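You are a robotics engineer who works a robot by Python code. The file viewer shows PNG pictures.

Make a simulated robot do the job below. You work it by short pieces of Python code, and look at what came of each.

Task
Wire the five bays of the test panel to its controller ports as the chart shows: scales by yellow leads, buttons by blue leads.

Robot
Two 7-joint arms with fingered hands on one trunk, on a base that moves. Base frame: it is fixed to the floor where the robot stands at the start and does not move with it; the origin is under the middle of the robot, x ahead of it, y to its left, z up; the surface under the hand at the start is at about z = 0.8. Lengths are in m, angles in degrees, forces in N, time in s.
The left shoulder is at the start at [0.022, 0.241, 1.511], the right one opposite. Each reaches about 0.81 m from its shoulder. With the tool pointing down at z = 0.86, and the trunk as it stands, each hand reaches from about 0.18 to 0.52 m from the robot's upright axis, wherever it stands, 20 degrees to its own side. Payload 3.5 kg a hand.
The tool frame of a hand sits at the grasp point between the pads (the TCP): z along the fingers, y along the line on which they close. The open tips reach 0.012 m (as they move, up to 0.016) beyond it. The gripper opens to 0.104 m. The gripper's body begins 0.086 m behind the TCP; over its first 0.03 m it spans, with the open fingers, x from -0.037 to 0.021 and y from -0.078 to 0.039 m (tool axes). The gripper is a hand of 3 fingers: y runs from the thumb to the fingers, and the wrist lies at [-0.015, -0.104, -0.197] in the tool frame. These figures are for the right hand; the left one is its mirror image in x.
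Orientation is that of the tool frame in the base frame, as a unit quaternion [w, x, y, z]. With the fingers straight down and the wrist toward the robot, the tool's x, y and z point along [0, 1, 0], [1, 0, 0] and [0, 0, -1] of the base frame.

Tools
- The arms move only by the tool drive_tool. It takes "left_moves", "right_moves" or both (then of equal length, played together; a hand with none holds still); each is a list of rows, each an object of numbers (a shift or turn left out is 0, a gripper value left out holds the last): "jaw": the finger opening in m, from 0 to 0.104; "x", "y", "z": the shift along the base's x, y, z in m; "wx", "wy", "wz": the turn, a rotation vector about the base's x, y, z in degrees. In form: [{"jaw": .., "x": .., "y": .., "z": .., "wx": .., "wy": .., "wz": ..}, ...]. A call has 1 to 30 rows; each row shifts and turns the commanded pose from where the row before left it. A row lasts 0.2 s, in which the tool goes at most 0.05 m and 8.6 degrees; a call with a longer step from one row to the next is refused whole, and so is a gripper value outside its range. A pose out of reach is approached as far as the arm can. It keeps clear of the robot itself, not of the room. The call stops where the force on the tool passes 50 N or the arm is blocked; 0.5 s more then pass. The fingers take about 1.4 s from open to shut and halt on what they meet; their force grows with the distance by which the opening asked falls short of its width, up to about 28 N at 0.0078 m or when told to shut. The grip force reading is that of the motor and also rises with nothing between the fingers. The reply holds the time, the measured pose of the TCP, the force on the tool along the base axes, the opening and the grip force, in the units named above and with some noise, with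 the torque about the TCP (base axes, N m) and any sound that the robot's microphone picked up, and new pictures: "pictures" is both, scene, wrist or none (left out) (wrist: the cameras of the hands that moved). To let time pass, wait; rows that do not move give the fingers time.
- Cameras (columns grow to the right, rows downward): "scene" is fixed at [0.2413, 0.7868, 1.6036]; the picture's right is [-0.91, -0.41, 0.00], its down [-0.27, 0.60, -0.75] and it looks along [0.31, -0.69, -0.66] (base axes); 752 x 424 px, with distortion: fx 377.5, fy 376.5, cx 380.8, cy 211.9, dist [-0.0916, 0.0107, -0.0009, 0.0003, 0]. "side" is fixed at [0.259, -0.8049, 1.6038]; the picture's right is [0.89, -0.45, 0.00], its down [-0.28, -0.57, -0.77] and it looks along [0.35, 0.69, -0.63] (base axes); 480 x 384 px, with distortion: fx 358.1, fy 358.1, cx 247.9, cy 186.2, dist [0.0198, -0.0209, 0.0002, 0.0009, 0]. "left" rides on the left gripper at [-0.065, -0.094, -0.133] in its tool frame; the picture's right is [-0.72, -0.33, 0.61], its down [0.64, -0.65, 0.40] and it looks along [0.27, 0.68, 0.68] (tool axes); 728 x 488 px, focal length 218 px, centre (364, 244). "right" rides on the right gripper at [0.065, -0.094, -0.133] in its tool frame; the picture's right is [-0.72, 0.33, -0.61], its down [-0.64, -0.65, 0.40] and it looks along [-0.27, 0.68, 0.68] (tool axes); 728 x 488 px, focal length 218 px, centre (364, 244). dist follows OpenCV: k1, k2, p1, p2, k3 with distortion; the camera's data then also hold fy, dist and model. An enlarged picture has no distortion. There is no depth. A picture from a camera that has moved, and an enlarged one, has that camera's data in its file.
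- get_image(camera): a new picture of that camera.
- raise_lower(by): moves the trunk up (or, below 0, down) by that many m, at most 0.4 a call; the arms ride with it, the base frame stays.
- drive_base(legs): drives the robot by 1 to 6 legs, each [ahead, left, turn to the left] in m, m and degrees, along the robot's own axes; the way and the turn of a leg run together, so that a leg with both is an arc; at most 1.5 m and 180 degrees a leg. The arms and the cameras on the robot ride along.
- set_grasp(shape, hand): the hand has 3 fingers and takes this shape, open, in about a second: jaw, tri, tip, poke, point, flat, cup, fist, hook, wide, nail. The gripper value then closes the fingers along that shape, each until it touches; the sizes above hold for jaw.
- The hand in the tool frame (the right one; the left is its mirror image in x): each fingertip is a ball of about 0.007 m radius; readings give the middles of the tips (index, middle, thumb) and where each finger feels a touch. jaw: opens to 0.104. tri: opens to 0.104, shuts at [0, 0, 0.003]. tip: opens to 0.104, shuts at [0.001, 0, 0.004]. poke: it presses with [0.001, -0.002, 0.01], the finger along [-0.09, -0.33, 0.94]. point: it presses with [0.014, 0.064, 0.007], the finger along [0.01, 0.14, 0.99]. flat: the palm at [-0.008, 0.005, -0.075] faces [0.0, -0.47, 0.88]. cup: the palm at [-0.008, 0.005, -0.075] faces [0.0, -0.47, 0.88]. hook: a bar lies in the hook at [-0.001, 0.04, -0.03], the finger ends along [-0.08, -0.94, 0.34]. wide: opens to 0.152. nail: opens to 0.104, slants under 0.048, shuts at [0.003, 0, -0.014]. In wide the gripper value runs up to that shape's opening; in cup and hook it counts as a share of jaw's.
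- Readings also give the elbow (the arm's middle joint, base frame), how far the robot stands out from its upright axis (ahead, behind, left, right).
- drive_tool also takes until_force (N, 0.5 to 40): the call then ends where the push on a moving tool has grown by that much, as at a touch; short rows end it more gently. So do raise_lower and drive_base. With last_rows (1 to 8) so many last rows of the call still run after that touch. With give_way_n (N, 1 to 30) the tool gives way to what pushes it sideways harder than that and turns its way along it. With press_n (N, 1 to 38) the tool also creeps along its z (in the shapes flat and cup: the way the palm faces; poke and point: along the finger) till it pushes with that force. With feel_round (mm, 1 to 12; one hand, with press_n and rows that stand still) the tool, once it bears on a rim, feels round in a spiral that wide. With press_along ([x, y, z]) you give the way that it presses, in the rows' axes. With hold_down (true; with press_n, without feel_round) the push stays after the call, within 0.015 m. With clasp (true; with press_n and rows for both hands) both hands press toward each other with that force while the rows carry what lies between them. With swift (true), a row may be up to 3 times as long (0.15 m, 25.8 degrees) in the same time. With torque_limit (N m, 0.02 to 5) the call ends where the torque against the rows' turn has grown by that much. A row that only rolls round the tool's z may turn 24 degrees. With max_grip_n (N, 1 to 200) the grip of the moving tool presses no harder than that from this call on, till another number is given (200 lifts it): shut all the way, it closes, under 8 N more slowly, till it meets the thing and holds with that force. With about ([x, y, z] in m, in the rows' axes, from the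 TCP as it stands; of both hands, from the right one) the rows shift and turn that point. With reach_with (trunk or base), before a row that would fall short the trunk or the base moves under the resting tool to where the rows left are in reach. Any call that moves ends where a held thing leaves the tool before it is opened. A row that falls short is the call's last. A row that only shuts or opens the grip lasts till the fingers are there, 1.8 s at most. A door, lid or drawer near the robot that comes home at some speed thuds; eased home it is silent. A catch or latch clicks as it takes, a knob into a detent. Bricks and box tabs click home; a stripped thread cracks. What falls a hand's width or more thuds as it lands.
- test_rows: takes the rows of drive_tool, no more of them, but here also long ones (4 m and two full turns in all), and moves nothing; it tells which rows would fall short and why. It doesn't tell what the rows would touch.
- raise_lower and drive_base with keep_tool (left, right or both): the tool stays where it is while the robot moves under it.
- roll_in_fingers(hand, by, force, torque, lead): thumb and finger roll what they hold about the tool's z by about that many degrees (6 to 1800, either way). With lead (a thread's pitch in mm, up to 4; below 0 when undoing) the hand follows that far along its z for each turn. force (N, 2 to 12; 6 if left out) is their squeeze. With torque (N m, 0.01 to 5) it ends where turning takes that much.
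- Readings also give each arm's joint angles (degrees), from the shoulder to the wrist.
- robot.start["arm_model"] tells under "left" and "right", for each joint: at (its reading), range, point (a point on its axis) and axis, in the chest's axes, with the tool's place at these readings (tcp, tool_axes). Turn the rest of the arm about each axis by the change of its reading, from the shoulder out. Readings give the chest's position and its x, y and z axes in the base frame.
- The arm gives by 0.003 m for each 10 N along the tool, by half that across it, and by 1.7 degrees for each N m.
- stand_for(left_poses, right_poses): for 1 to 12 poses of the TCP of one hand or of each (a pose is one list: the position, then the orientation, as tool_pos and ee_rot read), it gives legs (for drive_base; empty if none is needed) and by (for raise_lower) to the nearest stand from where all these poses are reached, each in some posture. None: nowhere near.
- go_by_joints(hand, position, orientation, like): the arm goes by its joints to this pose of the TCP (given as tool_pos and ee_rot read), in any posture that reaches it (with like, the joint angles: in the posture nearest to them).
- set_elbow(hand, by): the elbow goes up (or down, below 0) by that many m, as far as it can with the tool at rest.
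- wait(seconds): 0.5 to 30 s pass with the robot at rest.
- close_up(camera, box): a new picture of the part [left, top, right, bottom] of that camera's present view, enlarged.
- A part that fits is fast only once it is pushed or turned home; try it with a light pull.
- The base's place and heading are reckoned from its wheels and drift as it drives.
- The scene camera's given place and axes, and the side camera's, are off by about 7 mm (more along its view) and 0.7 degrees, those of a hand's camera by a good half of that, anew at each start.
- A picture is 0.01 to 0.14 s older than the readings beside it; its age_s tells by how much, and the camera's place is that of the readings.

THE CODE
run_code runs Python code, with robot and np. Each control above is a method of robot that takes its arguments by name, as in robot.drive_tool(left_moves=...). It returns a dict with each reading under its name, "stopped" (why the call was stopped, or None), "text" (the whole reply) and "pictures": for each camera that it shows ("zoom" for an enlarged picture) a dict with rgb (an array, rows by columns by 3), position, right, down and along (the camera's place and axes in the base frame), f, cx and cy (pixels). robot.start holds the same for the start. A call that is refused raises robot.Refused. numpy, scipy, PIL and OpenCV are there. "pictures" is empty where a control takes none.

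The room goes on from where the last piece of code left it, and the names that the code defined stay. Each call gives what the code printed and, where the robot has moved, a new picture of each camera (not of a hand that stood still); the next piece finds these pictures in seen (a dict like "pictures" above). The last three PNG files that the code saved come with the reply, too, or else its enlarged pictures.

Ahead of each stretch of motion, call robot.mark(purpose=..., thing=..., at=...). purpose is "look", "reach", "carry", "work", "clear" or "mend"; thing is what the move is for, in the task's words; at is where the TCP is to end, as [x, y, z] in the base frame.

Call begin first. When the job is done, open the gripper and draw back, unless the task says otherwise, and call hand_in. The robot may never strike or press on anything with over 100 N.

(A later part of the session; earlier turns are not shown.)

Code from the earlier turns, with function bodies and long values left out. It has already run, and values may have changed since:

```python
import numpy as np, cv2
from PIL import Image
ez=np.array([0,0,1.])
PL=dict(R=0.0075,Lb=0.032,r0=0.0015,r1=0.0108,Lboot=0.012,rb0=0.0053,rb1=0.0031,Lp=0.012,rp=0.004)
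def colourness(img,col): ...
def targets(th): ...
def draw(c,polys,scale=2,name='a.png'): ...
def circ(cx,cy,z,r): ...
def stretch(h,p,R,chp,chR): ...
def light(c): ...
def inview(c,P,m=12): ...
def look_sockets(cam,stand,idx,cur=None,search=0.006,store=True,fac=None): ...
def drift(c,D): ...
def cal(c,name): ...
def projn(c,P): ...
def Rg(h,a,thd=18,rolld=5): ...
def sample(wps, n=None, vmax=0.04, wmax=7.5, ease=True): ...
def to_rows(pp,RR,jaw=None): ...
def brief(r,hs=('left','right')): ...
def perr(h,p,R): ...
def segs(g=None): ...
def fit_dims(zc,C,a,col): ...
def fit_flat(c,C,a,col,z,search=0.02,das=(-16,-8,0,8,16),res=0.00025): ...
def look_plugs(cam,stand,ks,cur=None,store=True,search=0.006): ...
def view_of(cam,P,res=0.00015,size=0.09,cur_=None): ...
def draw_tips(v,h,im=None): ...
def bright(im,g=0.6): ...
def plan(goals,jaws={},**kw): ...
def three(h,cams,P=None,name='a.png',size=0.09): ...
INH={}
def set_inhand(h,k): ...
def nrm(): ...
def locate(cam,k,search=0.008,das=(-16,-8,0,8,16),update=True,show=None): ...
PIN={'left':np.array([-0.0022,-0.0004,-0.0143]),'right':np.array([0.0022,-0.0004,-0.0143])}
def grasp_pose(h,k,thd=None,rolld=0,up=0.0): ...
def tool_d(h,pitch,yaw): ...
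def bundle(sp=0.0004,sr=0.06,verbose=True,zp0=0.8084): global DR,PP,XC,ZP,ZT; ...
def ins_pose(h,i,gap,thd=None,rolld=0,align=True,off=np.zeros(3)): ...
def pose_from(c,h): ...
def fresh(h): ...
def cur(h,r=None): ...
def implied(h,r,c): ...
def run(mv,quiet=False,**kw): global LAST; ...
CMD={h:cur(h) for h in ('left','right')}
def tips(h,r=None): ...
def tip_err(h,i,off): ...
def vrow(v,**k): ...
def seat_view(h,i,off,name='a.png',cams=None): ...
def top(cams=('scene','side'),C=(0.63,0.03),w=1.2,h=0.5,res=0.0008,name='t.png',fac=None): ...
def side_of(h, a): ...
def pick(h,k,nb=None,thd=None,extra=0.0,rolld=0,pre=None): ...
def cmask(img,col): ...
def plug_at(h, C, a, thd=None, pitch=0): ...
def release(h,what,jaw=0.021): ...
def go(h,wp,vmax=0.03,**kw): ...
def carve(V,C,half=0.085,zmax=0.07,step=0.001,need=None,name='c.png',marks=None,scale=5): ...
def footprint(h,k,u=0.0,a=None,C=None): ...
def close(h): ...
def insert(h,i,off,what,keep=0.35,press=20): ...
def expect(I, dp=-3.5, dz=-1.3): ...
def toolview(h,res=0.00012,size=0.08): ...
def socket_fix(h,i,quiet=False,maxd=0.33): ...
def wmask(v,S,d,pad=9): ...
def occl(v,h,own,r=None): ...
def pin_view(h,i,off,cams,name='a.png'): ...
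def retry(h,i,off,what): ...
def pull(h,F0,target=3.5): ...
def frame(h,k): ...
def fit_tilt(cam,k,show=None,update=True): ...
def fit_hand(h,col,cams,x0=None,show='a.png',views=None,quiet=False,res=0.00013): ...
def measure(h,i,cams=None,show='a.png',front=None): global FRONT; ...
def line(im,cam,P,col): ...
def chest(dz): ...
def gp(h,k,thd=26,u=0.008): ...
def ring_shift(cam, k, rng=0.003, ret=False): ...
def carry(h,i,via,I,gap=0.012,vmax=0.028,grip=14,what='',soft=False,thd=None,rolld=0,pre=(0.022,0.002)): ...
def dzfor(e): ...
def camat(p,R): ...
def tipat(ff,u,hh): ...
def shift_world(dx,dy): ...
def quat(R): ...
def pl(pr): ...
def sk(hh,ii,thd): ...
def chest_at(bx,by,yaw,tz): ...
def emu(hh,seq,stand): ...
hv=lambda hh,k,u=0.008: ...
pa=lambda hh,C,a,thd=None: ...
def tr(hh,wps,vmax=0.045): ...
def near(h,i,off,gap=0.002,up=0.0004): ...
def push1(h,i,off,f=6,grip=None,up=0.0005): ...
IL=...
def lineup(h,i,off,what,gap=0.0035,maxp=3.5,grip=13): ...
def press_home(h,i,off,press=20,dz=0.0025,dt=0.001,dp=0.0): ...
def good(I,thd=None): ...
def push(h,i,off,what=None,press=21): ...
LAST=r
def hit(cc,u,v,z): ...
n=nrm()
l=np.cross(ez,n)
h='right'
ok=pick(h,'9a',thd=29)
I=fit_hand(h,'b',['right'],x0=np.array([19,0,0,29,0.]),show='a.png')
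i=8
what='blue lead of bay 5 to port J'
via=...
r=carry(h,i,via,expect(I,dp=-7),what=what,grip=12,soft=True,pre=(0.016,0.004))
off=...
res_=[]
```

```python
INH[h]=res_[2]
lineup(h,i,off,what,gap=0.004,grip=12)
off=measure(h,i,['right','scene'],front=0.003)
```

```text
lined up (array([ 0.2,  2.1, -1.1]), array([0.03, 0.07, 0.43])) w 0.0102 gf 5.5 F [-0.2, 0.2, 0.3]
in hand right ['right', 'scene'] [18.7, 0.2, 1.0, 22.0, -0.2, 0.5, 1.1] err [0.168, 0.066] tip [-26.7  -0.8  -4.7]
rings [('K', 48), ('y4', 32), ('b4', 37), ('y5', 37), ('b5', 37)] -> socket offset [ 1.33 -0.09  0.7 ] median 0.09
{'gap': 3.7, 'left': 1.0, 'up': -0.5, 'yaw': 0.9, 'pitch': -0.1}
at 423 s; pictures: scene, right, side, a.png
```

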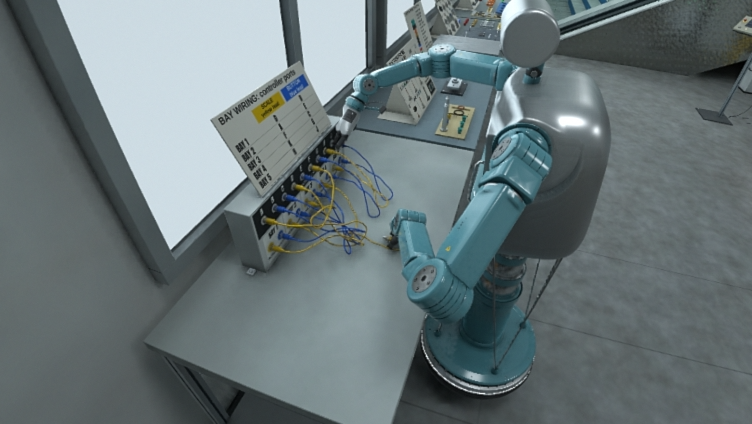

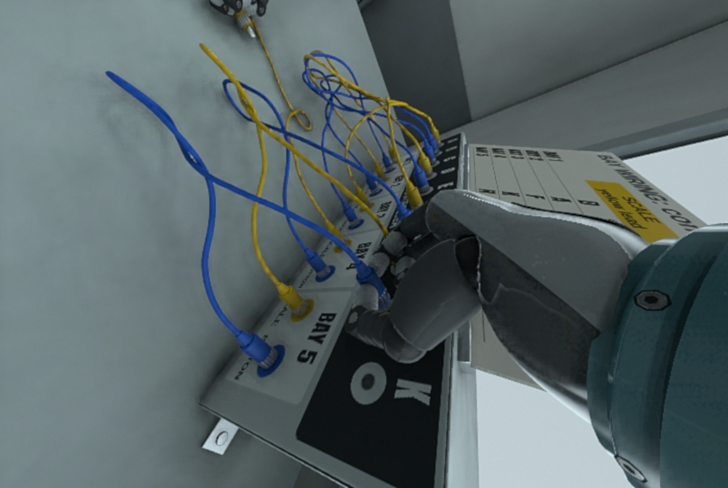

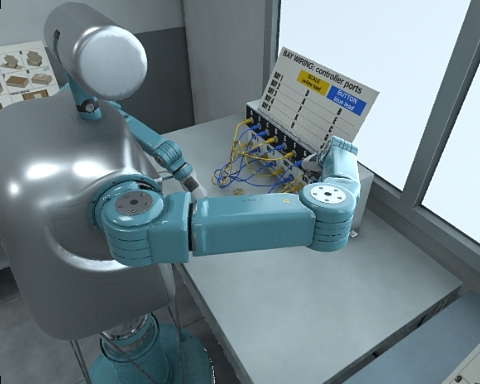

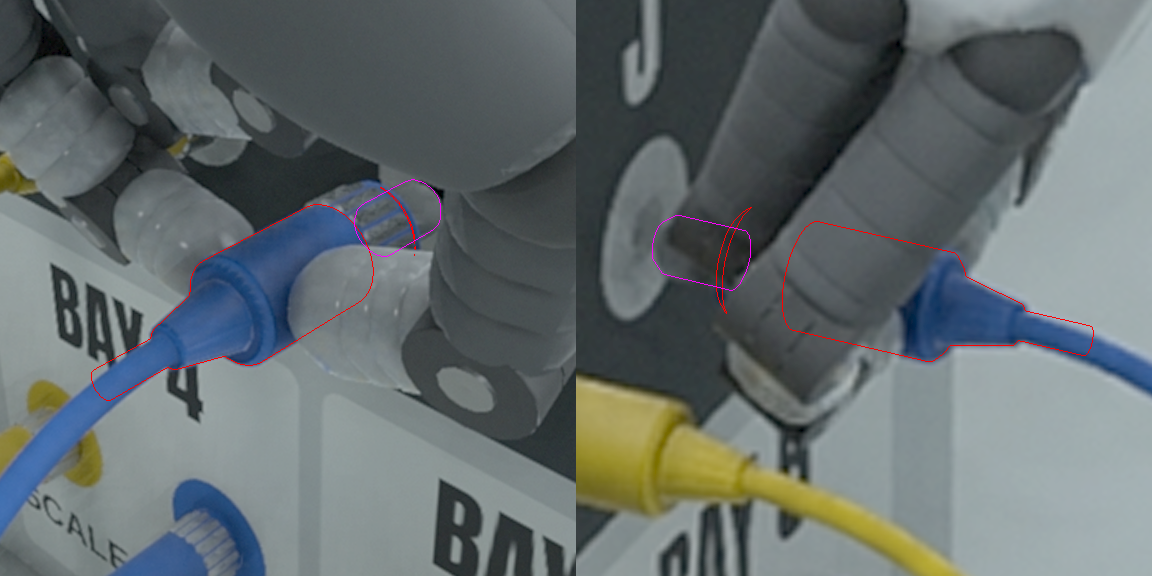

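```python
off=off+0.0003*l
ok=push(h,i,off); print(ok)
seat_view(h,i,off,'a.png',['right','scene'])
```

```text
right at [ 0.8301 -0.1608  0.9471] miss [-6.9  0.  -0.4] [0.01 0.03 0.02] F [-2.9, 0.7, -0.6] w 0.01 gf 12.2 touch [[0.0006, 0.0062, -0.012], None, [0.0028, -0.0081, -0.0149]] elbow z 1.1847 q [93, 26, -96, 70, 109, -42, -64]
  > stopped in row 9 (right hand): the force on the tool changed by as much as was asked; the commanded pose now lies on the row's line, as far along as the tool got
{'gap': -5.4, 'left': 0.6, 'up': 0.0, 'yaw': 0.9, 'pitch': -0.2}
right at [ 0.8383 -0.1609  0.9471] miss [ 7.4  1.7 -0.9] [-0.15  0.1   0.23] F [-14.96, 1.38, -3.18] w 0.009 gf 23.7 touch [[0.0009, 0.0061, -0.0111], None, [0.0051, -0.0084, -0.0134]] elbow z 1.1786 q [92, 26, -95, 70, 108, -40, -66]
  > heard: snap
[-16.5, -0.2, -2.8] [0.03, -0.17, 0.03] {'gap': -12.8, 'left': -0.0, 'up': 1.2, 'yaw': 1.1, 'pitch': 2.9}
pull 0.9 w 0.0075
pull 1.5 w 0.0074
True
at 429 s; pictures: scene, right, side, a.png
```

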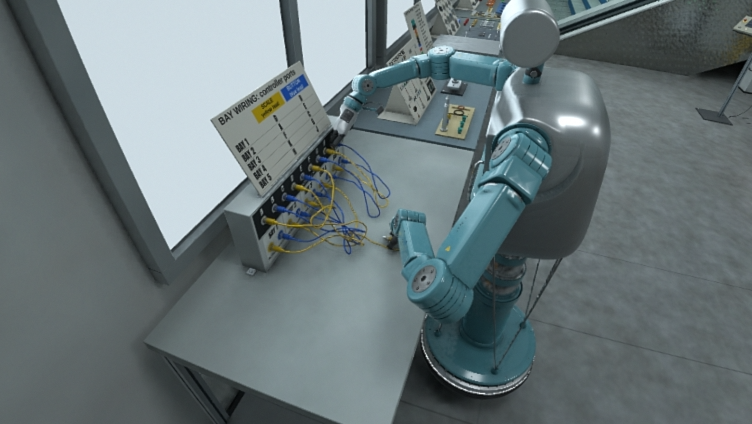

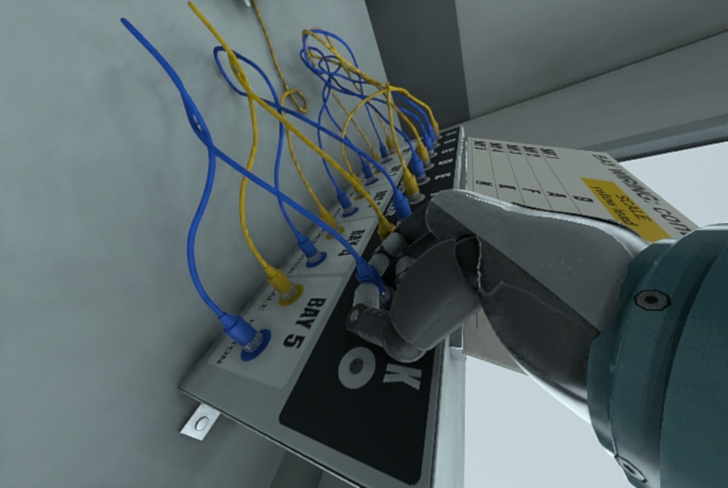

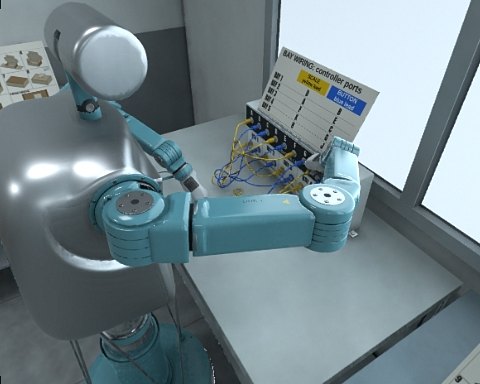

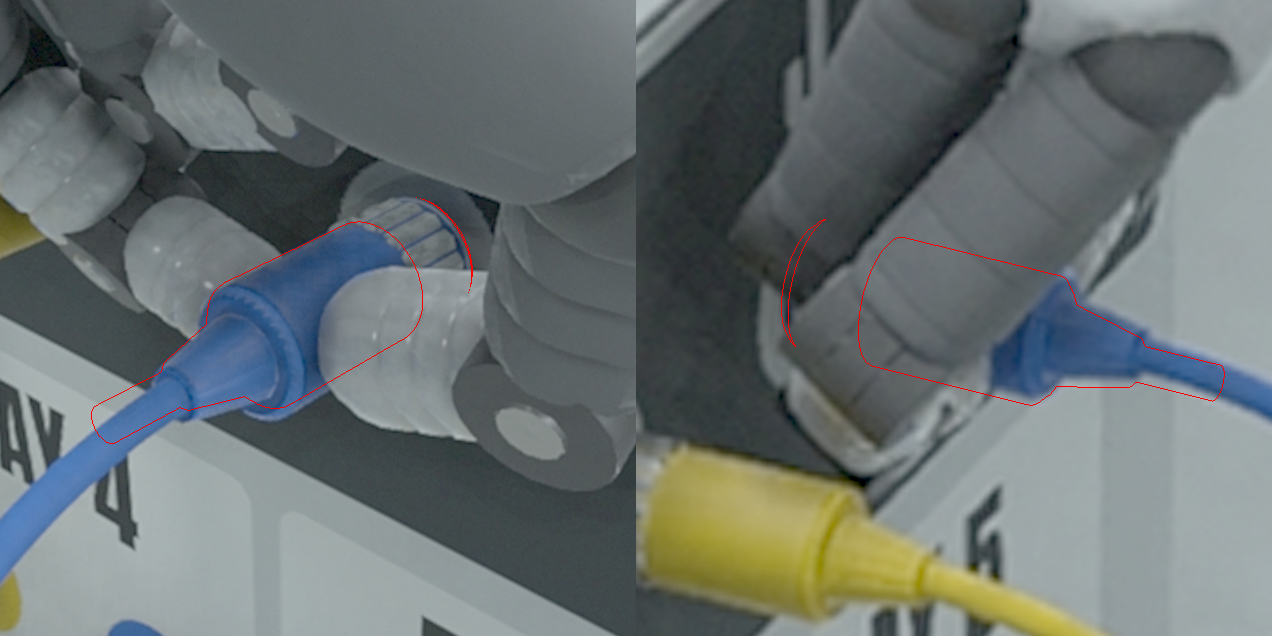

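```python
fresh('left'); CMD['left']=cur('left'); FRONT=-0.001
IL2=fit_hand('left','y',['left'],x0=IL['x'],show='a.png')
p,R=cur('left'); print(np.round(p,4), 'pinch', np.round(p+R@PIN['left'],4), 'plug front',np.round(p+R@IL2['S'],4),'dir',np.round(R@IL2['d'],3), np.round(tips('left'),4), LAST['left_grip_width'],LAST['left_gripper_force'],LAST['left_touch'])
v,_=view_of('side',np.array([0.64,0.0,0.83]),res=0.0005,size=0.45); Image.fromarray(bright(v['rgb'])).save('b.png')
v,_=view_of('right',np.array([0.62,0.0,0.82]),res=0.0005,size=0.40); Image.fromarray(bright(v['rgb'])).save('c.png')
```

```text
in hand left ['left'] [20.6, 0.3, -0.4, 21.4, 0.1] err [0.137] tip [27.   0.2 -2.4]
[0.5447 0.0386 0.7983] pinch [0.5365 0.0379 0.8102] plug front [0.5569 0.0401 0.8114] dir [0.988 0.132 0.077] [[0.5376 0.0246 0.8092]
 [0.5288 0.0409 0.8504]
 [0.5341 0.0513 0.8106]] 0.0106 2.7 [[-0.0031, 0.0066, -0.0129], None, [-0.0033, -0.0082, -0.0145]]
at 429 s; pictures: a.png, b.png, c.png
```

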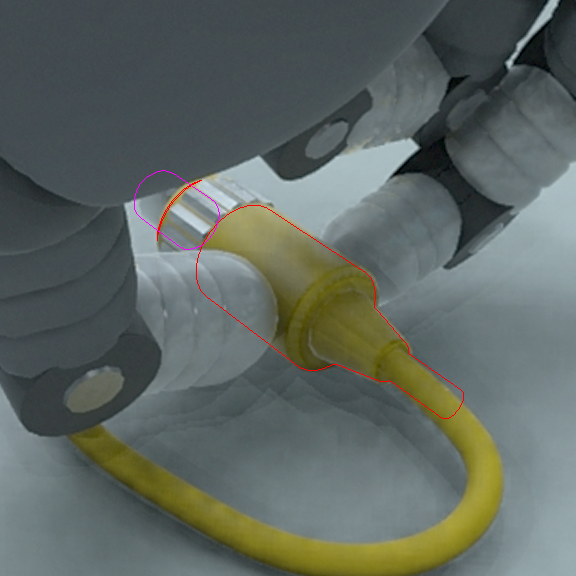

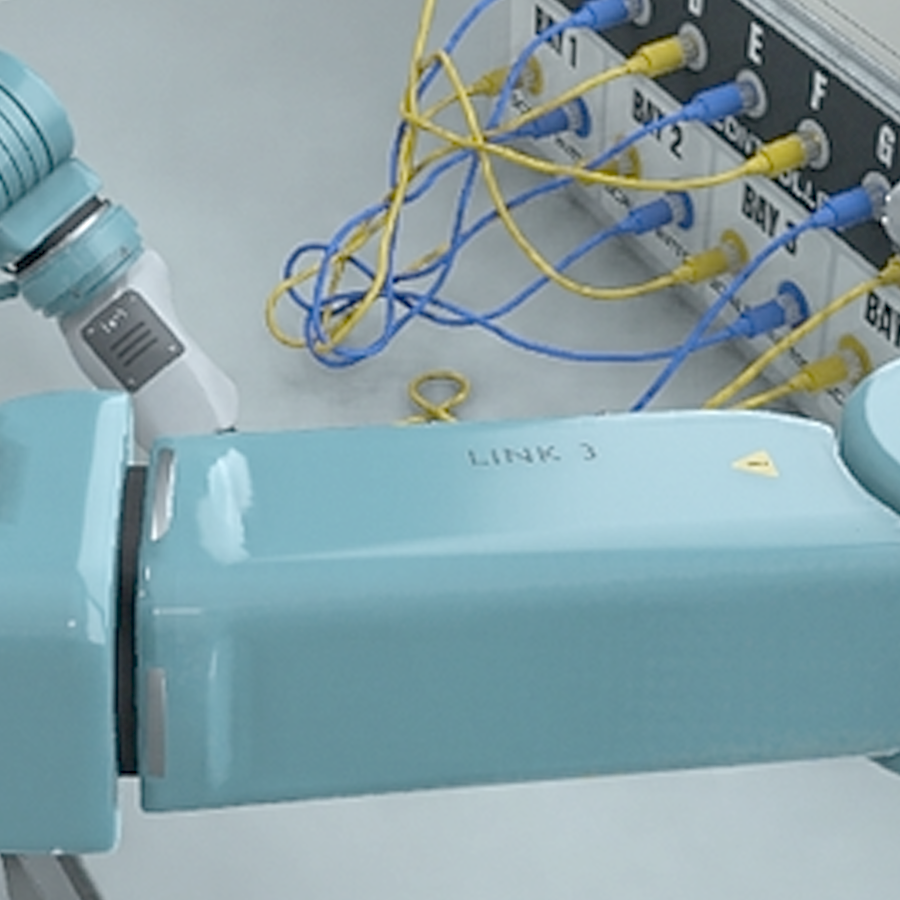

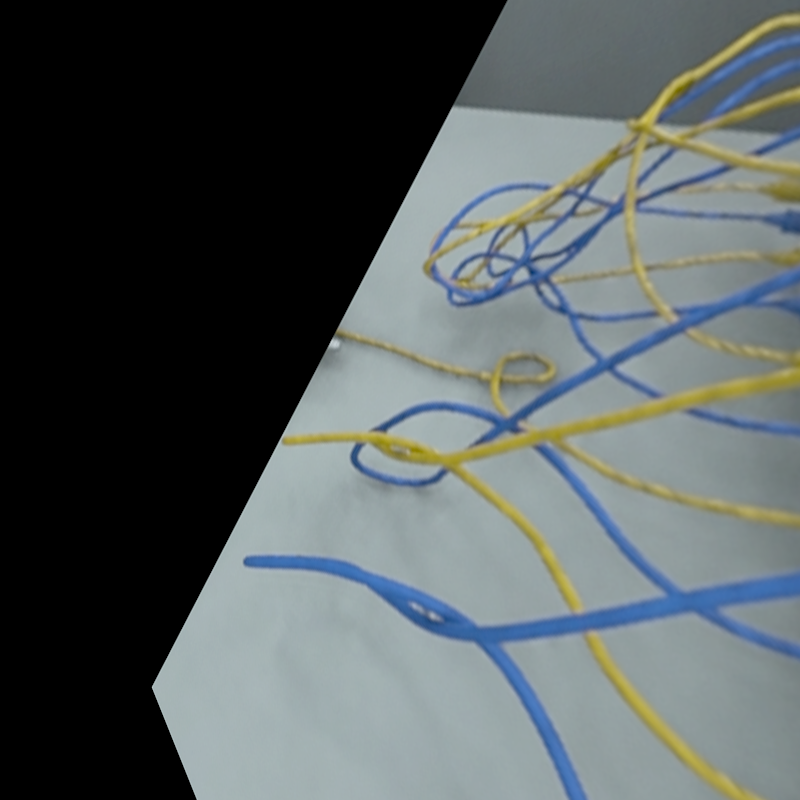

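```python
h='right'; p,R=CMD[h]
wp0=[(p-0.007*n+0.016*ez,R),(p-0.035*n+0.038*ez-0.012*l,R)]
rest=[pa(h,np.array([0.72,-0.32,1.0]),-8,26),pa(h,np.array([0.60,-0.46,0.95]),-20,22)]
print(tr(h,wp0+rest))
hl='left'; INH[hl]=expect(IL2,dp=-3,dz=-0.5)
viaL=[pa(hl,np.array([0.548,0.036,0.85]),8,26),pa(hl,np.array([0.60,0.01,0.94]),6,26),pa(hl,np.array([0.68,-0.09,1.0]),5,26),pa(hl,np.array([0.76,-0.19,1.0]),5,26)]
g=ins_pose(hl,9,0.012); print(np.round(g[0],3), tr(hl,viaL+[g,ins_pose(hl,9,-0.013)]))
print(np.round(g[1],2))
```

```text
every row is in reach
[ 0.814 -0.215  0.949] every row is in reach
[[ 0.95  0.09  0.31]
 [ 0.08 -1.    0.03]
 [ 0.32 -0.   -0.95]]
at 429 s; pictures: scene, side
```

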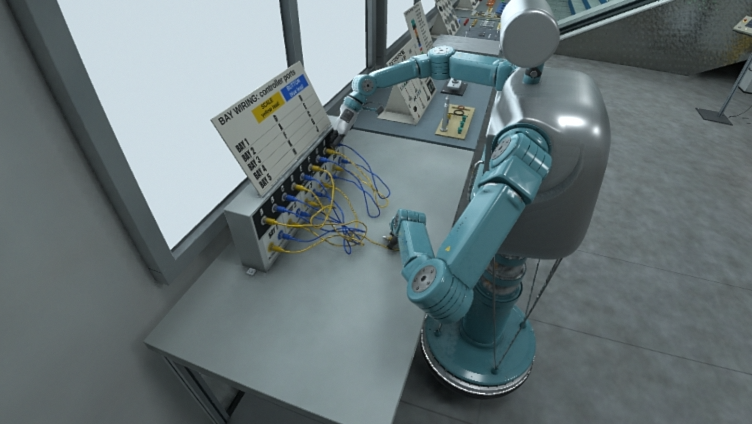

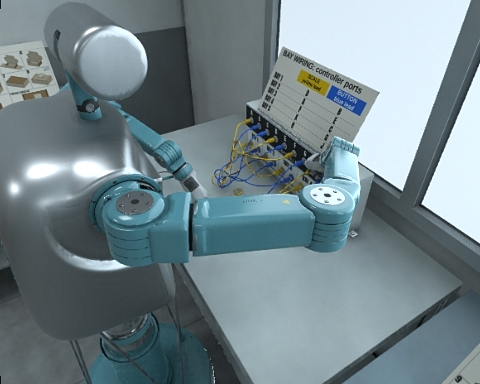

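```python
h='right'
robot.mark(purpose='clear',thing='blue lead in port J',at=rest[-1][0].tolist())
run({h+'_moves':[dict(jaw=0.021)]},quiet=True); p,R=CMD[h]
wp0=[(p-0.007*n+0.016*ez,R),(p-0.035*n+0.038*ez-0.012*l,R)]
r=go(h,wp0+rest,vmax=0.034)
v,_=view_of('side',np.array([0.68,-0.06,0.86]),res=0.0005,size=0.5); Image.fromarray(bright(v['rgb'])).save('b.png')
fresh('left'); CMD['left']=cur('left'); print(np.round(CMD['left'][0],4), LAST['left_force'], LAST['left_gripper_force'])
```

```text
right at [ 0.6057 -0.4605  0.9373] miss [-0.7  1.4  0.7] [ 0.15 -0.1  -0.16] F [0.2, 0.1, -0.9] w 0.0216 gf 0.1 touch None elbow z 1.189 q [99, 102, -108, 132, 86, -35, -45]
[0.5446 0.0385 0.7986] [0.0, 0.1, -1.0] 3.0
at 434 s; pictures: scene, right, side, b.png
```

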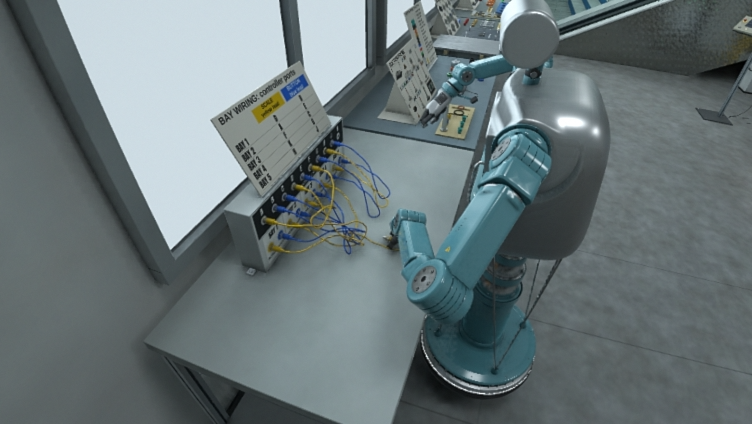

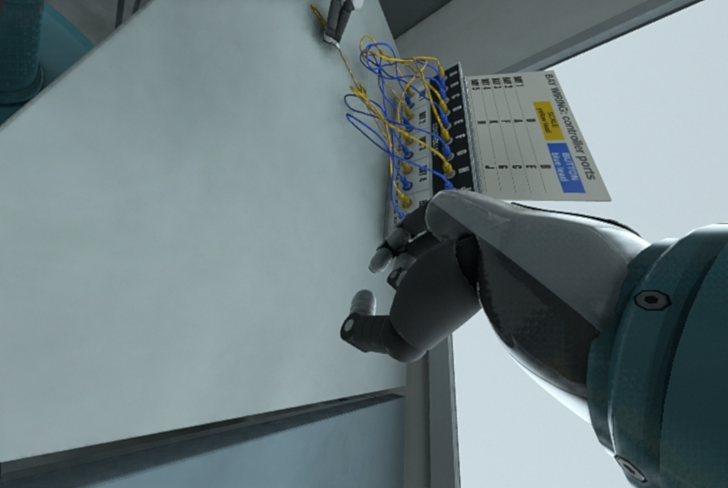

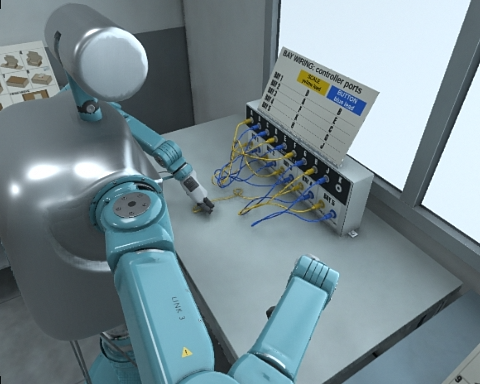

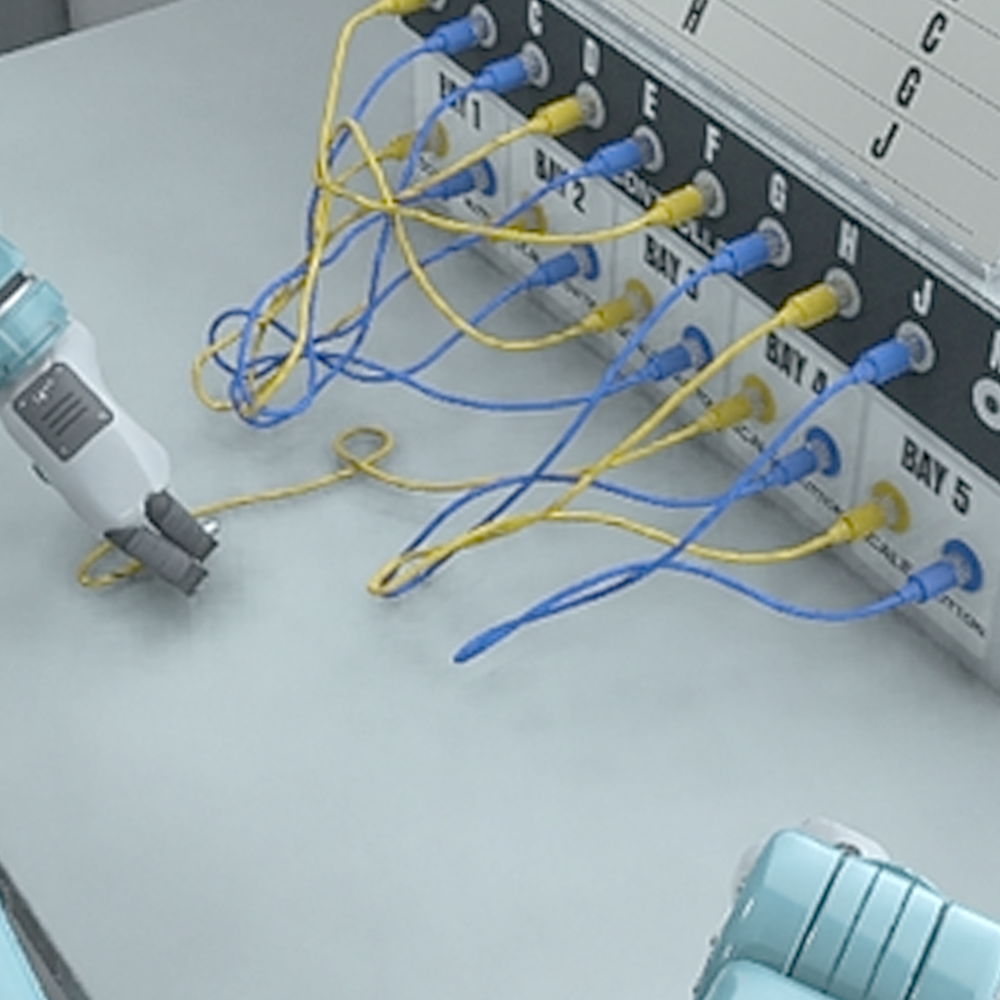

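```python
h='left'; i=9; what='yellow lead of bay 4 to port K'
viaL=[pa(h,np.array([0.545,0.034,0.85]),8,25),pa(h,np.array([0.59,0.01,0.945]),6,24),pa(h,np.array([0.665,-0.09,1.015]),5,22),pa(h,np.array([0.755,-0.20,1.0]),5,20)]
r=carry(h,i,viaL,expect(IL2,dp=-3,dz=-0.3),what=what,grip=12,soft=True,pre=(0.014,0.008),vmax=0.026)
if r: off=measure(h,i,['left','side'],front=0.001)
```

```text
left at [ 0.8141 -0.2173  0.9505] miss [ 0.3 -2.   0.5] [-0.08 -0.38 -0.01] F [-0.2, -0.7, -0.2] w 0.0094 gf 5.7 touch [[-0.0025, 0.0058, -0.0134], None, [-0.0031, -0.0077, -0.0147]] elbow z 1.1407 q [83, -7, -73, 46, 80, -54, -49]
in hand left ['left', 'side'] [19.9, -0.5, -0.1, 21.7, -1.7, -2.4, -0.5] err [0.206, 0.28] tip [26.5 -2.4 -2.9]
rings [('H', 13), ('J', 38), ('b4', 22), ('y5', 37), ('b5', 22)] -> socket offset [ 1.87 -2.17 -0.1 ] median 0.12
{'gap': 14.4, 'left': 2.9, 'up': 1.1, 'yaw': 1.7, 'pitch': -2.9}
at 439 s; pictures: scene, left, side, a.png
```

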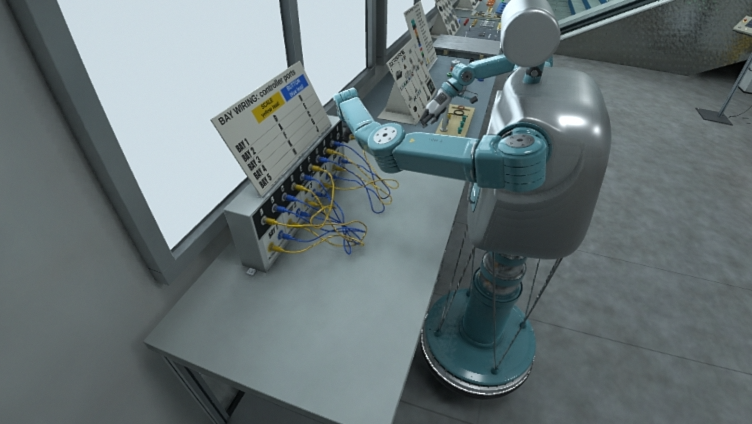

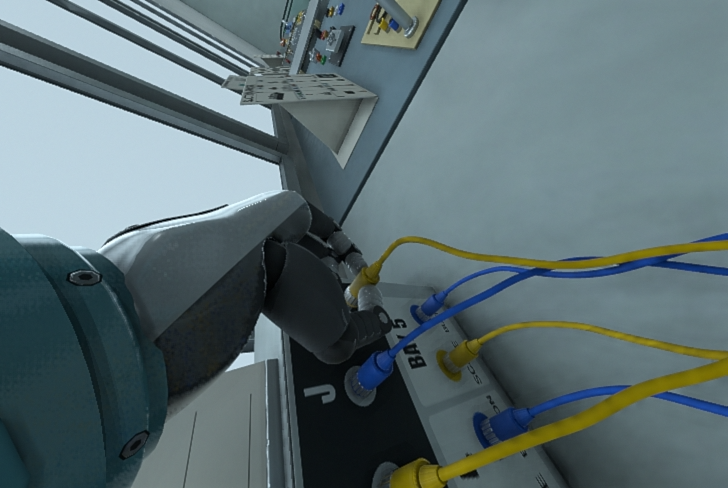

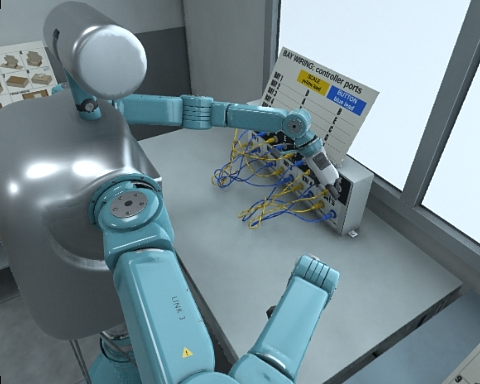

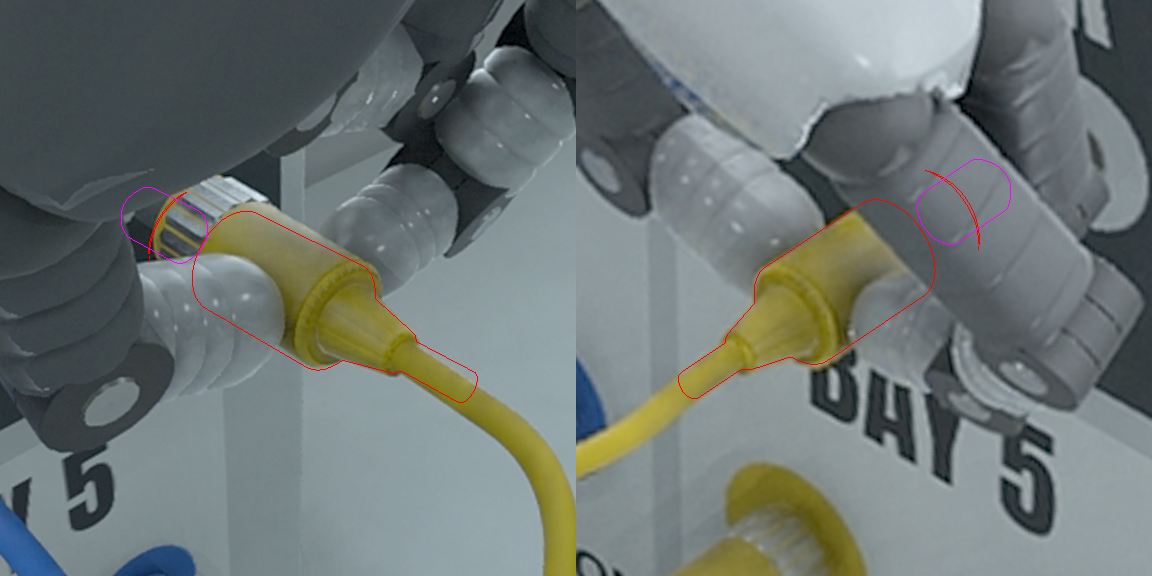

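```python
print(PL)
I=INH[h]; ims=[]
for v,c in zip(I['V'],['left','side']):
    m=cmask(v['rgb'],'y'); o=occl(v,h,c==h)
    ims.append(np.dstack([m*255,m*255,o*160]).astype(np.uint8))
Image.fromarray(np.vstack([np.hstack([bright(v['rgb']) for v in I['V']]),np.hstack(ims)])).save('a.png')
```

```text
{'R': 0.0073, 'Lb': 0.0299, 'r0': 0.0015, 'r1': 0.0099, 'Lboot': 0.01, 'rb0': 0.005, 'rb1': 0.0028, 'Lp': 0.011, 'rp': 0.004}
at 439 s; pictures: a.png
```

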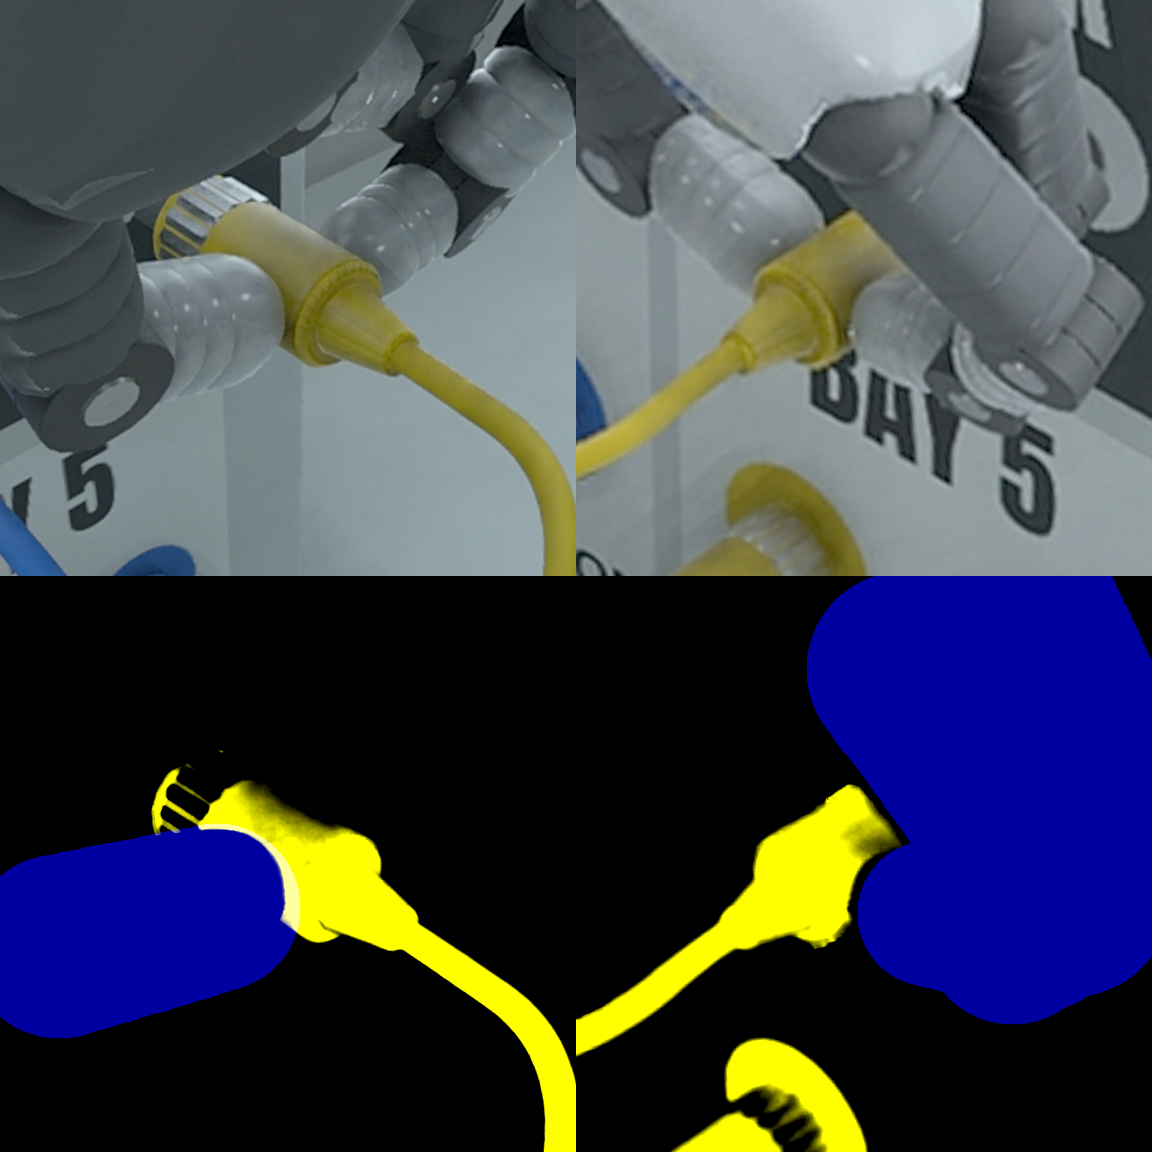

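```python
v=I['V'][0]; F=colourness(v['rgb'],'y'); print(np.round(F[190:290:6,300],2), np.round(F[190:290:6,280],2))
cmask0=cmask
def cmask(img,col):
    if col!='y': return cmask0(img,col)
    F=colourness(img,col); Fm=cv2.dilate(F.astype(np.float32),np.ones((9,9)))   # half-way between the ground and the nearby peak
    bg=-0.08; hi=np.clip(Fm,0.10,0.6); return np.clip(((F-bg)/(hi-bg)-0.3)/0.4,0,1)*(Fm>0.03)
FRONT=-0.001
Ia=fit_hand(h,'y',['left'],x0=np.array([20,0,0,18,1.]),show='f0.png')
Ib=fit_hand(h,'y',['left','side'],x0=Ia['x'],show='f1.png')
Image.fromarray(np.hstack([(cmask(v['rgb'],'y')*255).astype(np.uint8) for v in Ib['V']])).save('f2.png')
```

```text
[-0.12 -0.12 -0.13 -0.12 -0.11 -0.09  0.08  0.12  0.22  0.28  0.33  0.36
  0.41  0.46  0.47  0.47  0.46] [-0.14 -0.15 -0.12 -0.06  0.08  0.13  0.17  0.25  0.3   0.35  0.41  0.45
  0.43  0.45  0.46  0.5   0.54]
in hand left ['left'] [19.8, 0.3, 0.7, 18.8, 0.7] err [0.137] tip [27.1 -0.4 -5.1]
in hand left ['left', 'side'] [19.4, -0.0, 1.0, 18.9, 0.7, -2.5, -0.0] err [0.137, 0.199] tip [26.9 -0.7 -5.4]
at 439 s; pictures: f0.png, f1.png, f2.png
```

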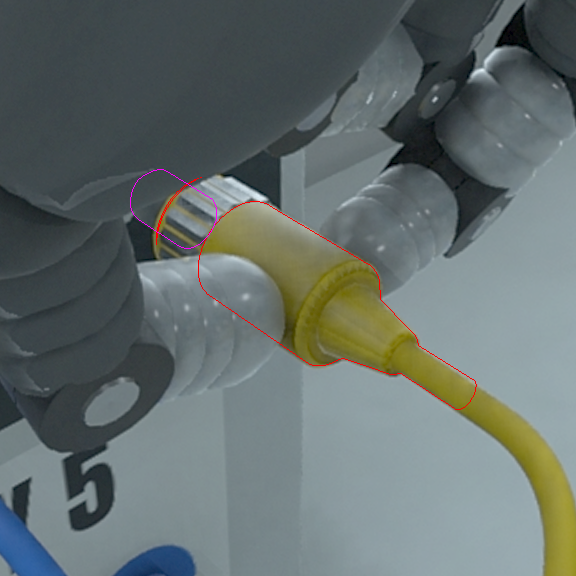

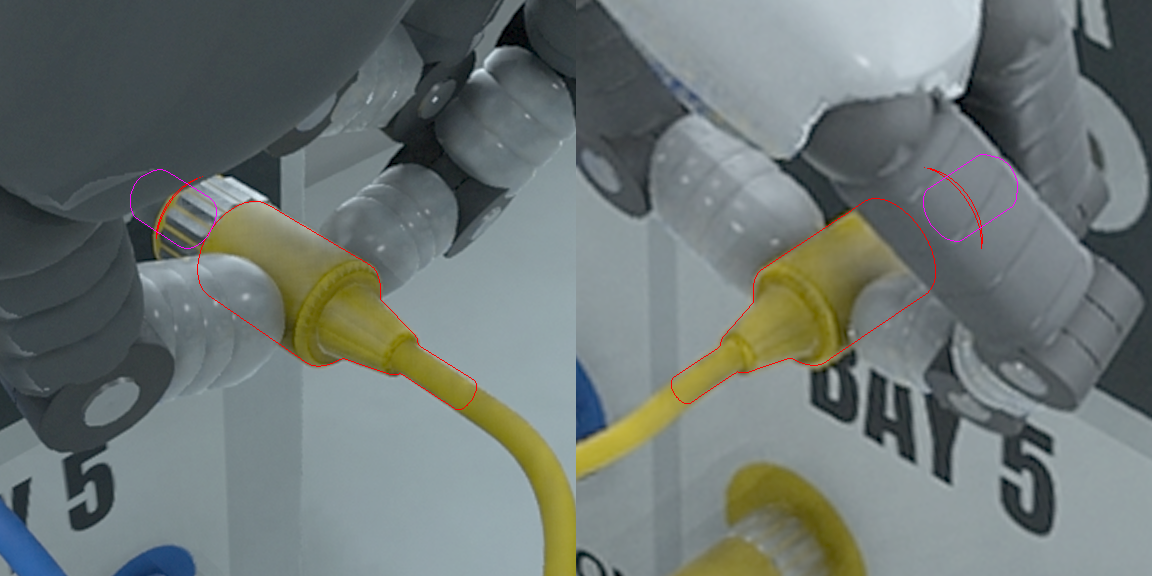

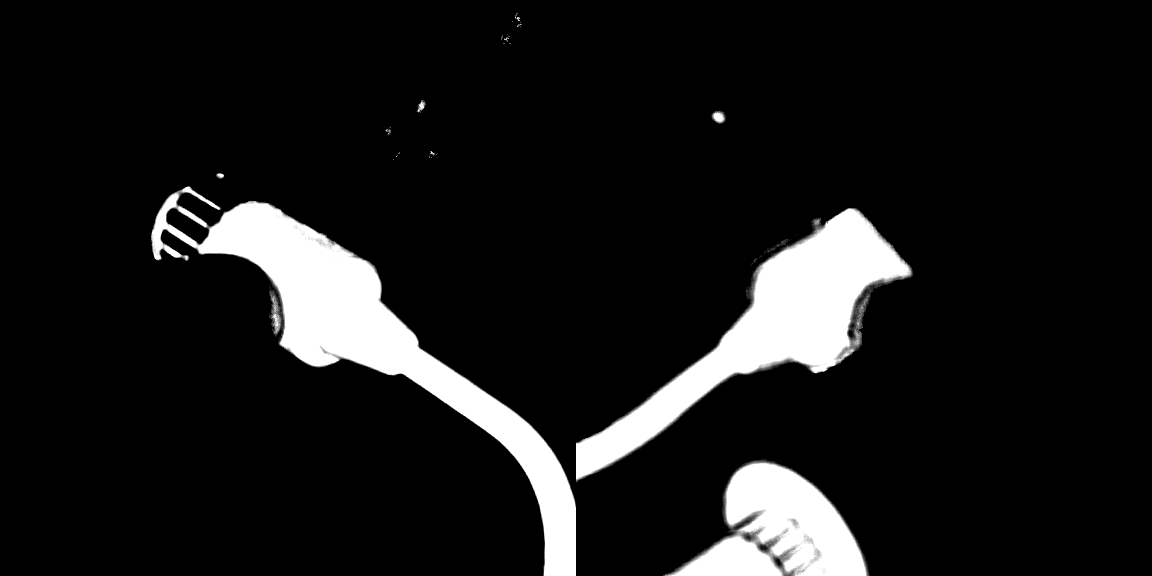

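```python
INH[h]=Ib; print({k:float(v) for k,v in tip_err(h,i,off).items()})
lineup(h,i,off,what,gap=0.004,grip=12)
off=measure(h,i,['left','side'],front=-0.001)
```

```text
{'gap': 14.8, 'left': 1.2, 'up': 3.7, 'yaw': -0.6, 'pitch': -0.2}
lined up (array([-0.8, -0.2, -0.5]), array([ 0.07,  0.27, -0.11])) w 0.0094 gf 5.6 F [0.5, 0.2, -0.4]
in hand left ['left', 'side'] [19.6, -0.0, 0.6, 18.5, 0.4, -2.1, -0.5] err [0.152, 0.165] tip [27.  -0.8 -5.1]
rings [('H', 12), ('J', 37), ('b4', 26), ('y5', 38), ('b5', 22)] -> socket offset [ 0.98 -1.71 -0.32] median 0.12
{'gap': 3.8, 'left': -0.6, 'up': -0.6, 'yaw': 0.2, 'pitch': 0.1}
at 440 s; pictures: scene, left, side, a.png
```

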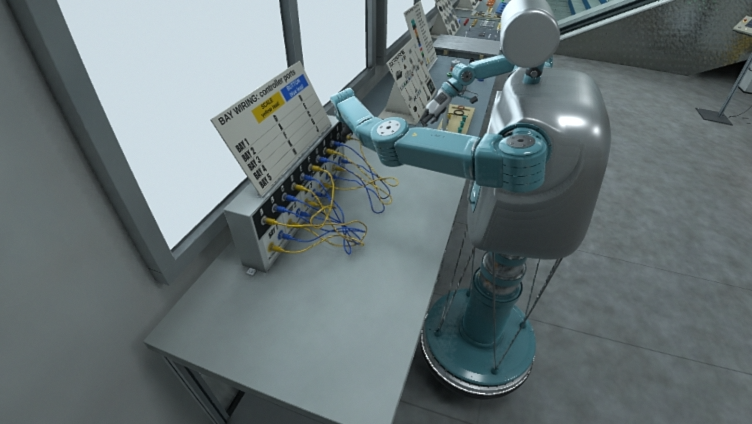

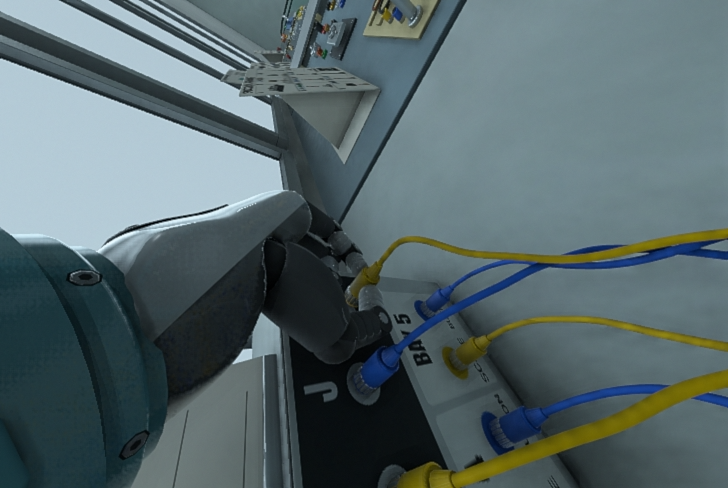

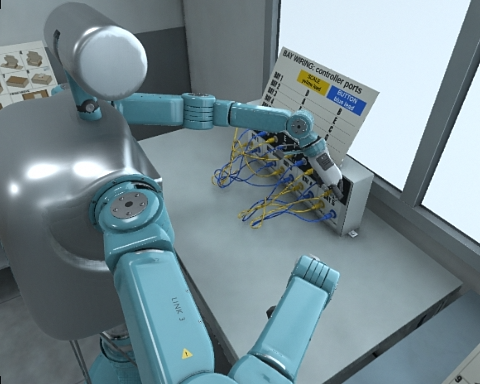

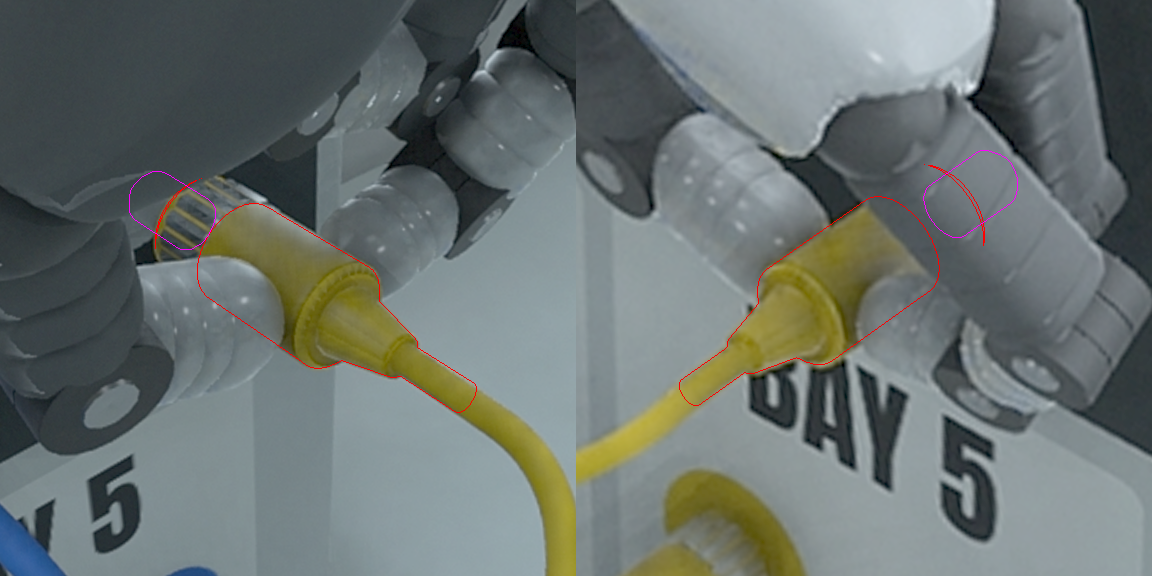

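```python
ok=push(h,i,off); print(ok)
seat_view(h,i,off,'a.png',['left','side'])
```

```text
left at [ 0.8339 -0.2167  0.9484] miss [-6.2 -0.6  1.1] [ 0.04 -0.18 -0.03] F [-2.0, 0.1, 0.5] w 0.0094 gf 12.6 touch [[-0.0013, 0.0056, -0.0114], None, [-0.0036, -0.0076, -0.0149]] elbow z 1.1584 q [87, -13, -79, 30, 93, -51, -60]
  > stopped in row 9 (left hand): the force on the tool changed by as much as was asked; the commanded pose now lies on the row's line, as far along as the tool got
{'gap': -5.9, 'left': -0.1, 'up': 1.6, 'yaw': 0.2, 'pitch': 0.3}
left at [ 0.8395 -0.2166  0.9487] miss [ 4.3 -0.6 -0.5] [ 0.06  0.39 -0.44] F [-18.89, -0.14, -2.8] w 0.0091 gf 24.3 touch [[-0.0028, 0.0063, -0.0119], None, [-0.0046, -0.0079, -0.0144]] elbow z 1.1529 q [86, -10, -82, 38, 88, -46, -56]
[-19.7, 0.0, -3.7] [0.0, -0.17, -0.04] {'gap': -10.0, 'left': -0.7, 'up': 4.2, 'yaw': -0.3, 'pitch': 6.1}
NO SNAP
False
at 444 s; pictures: scene, left, side, a.png
```

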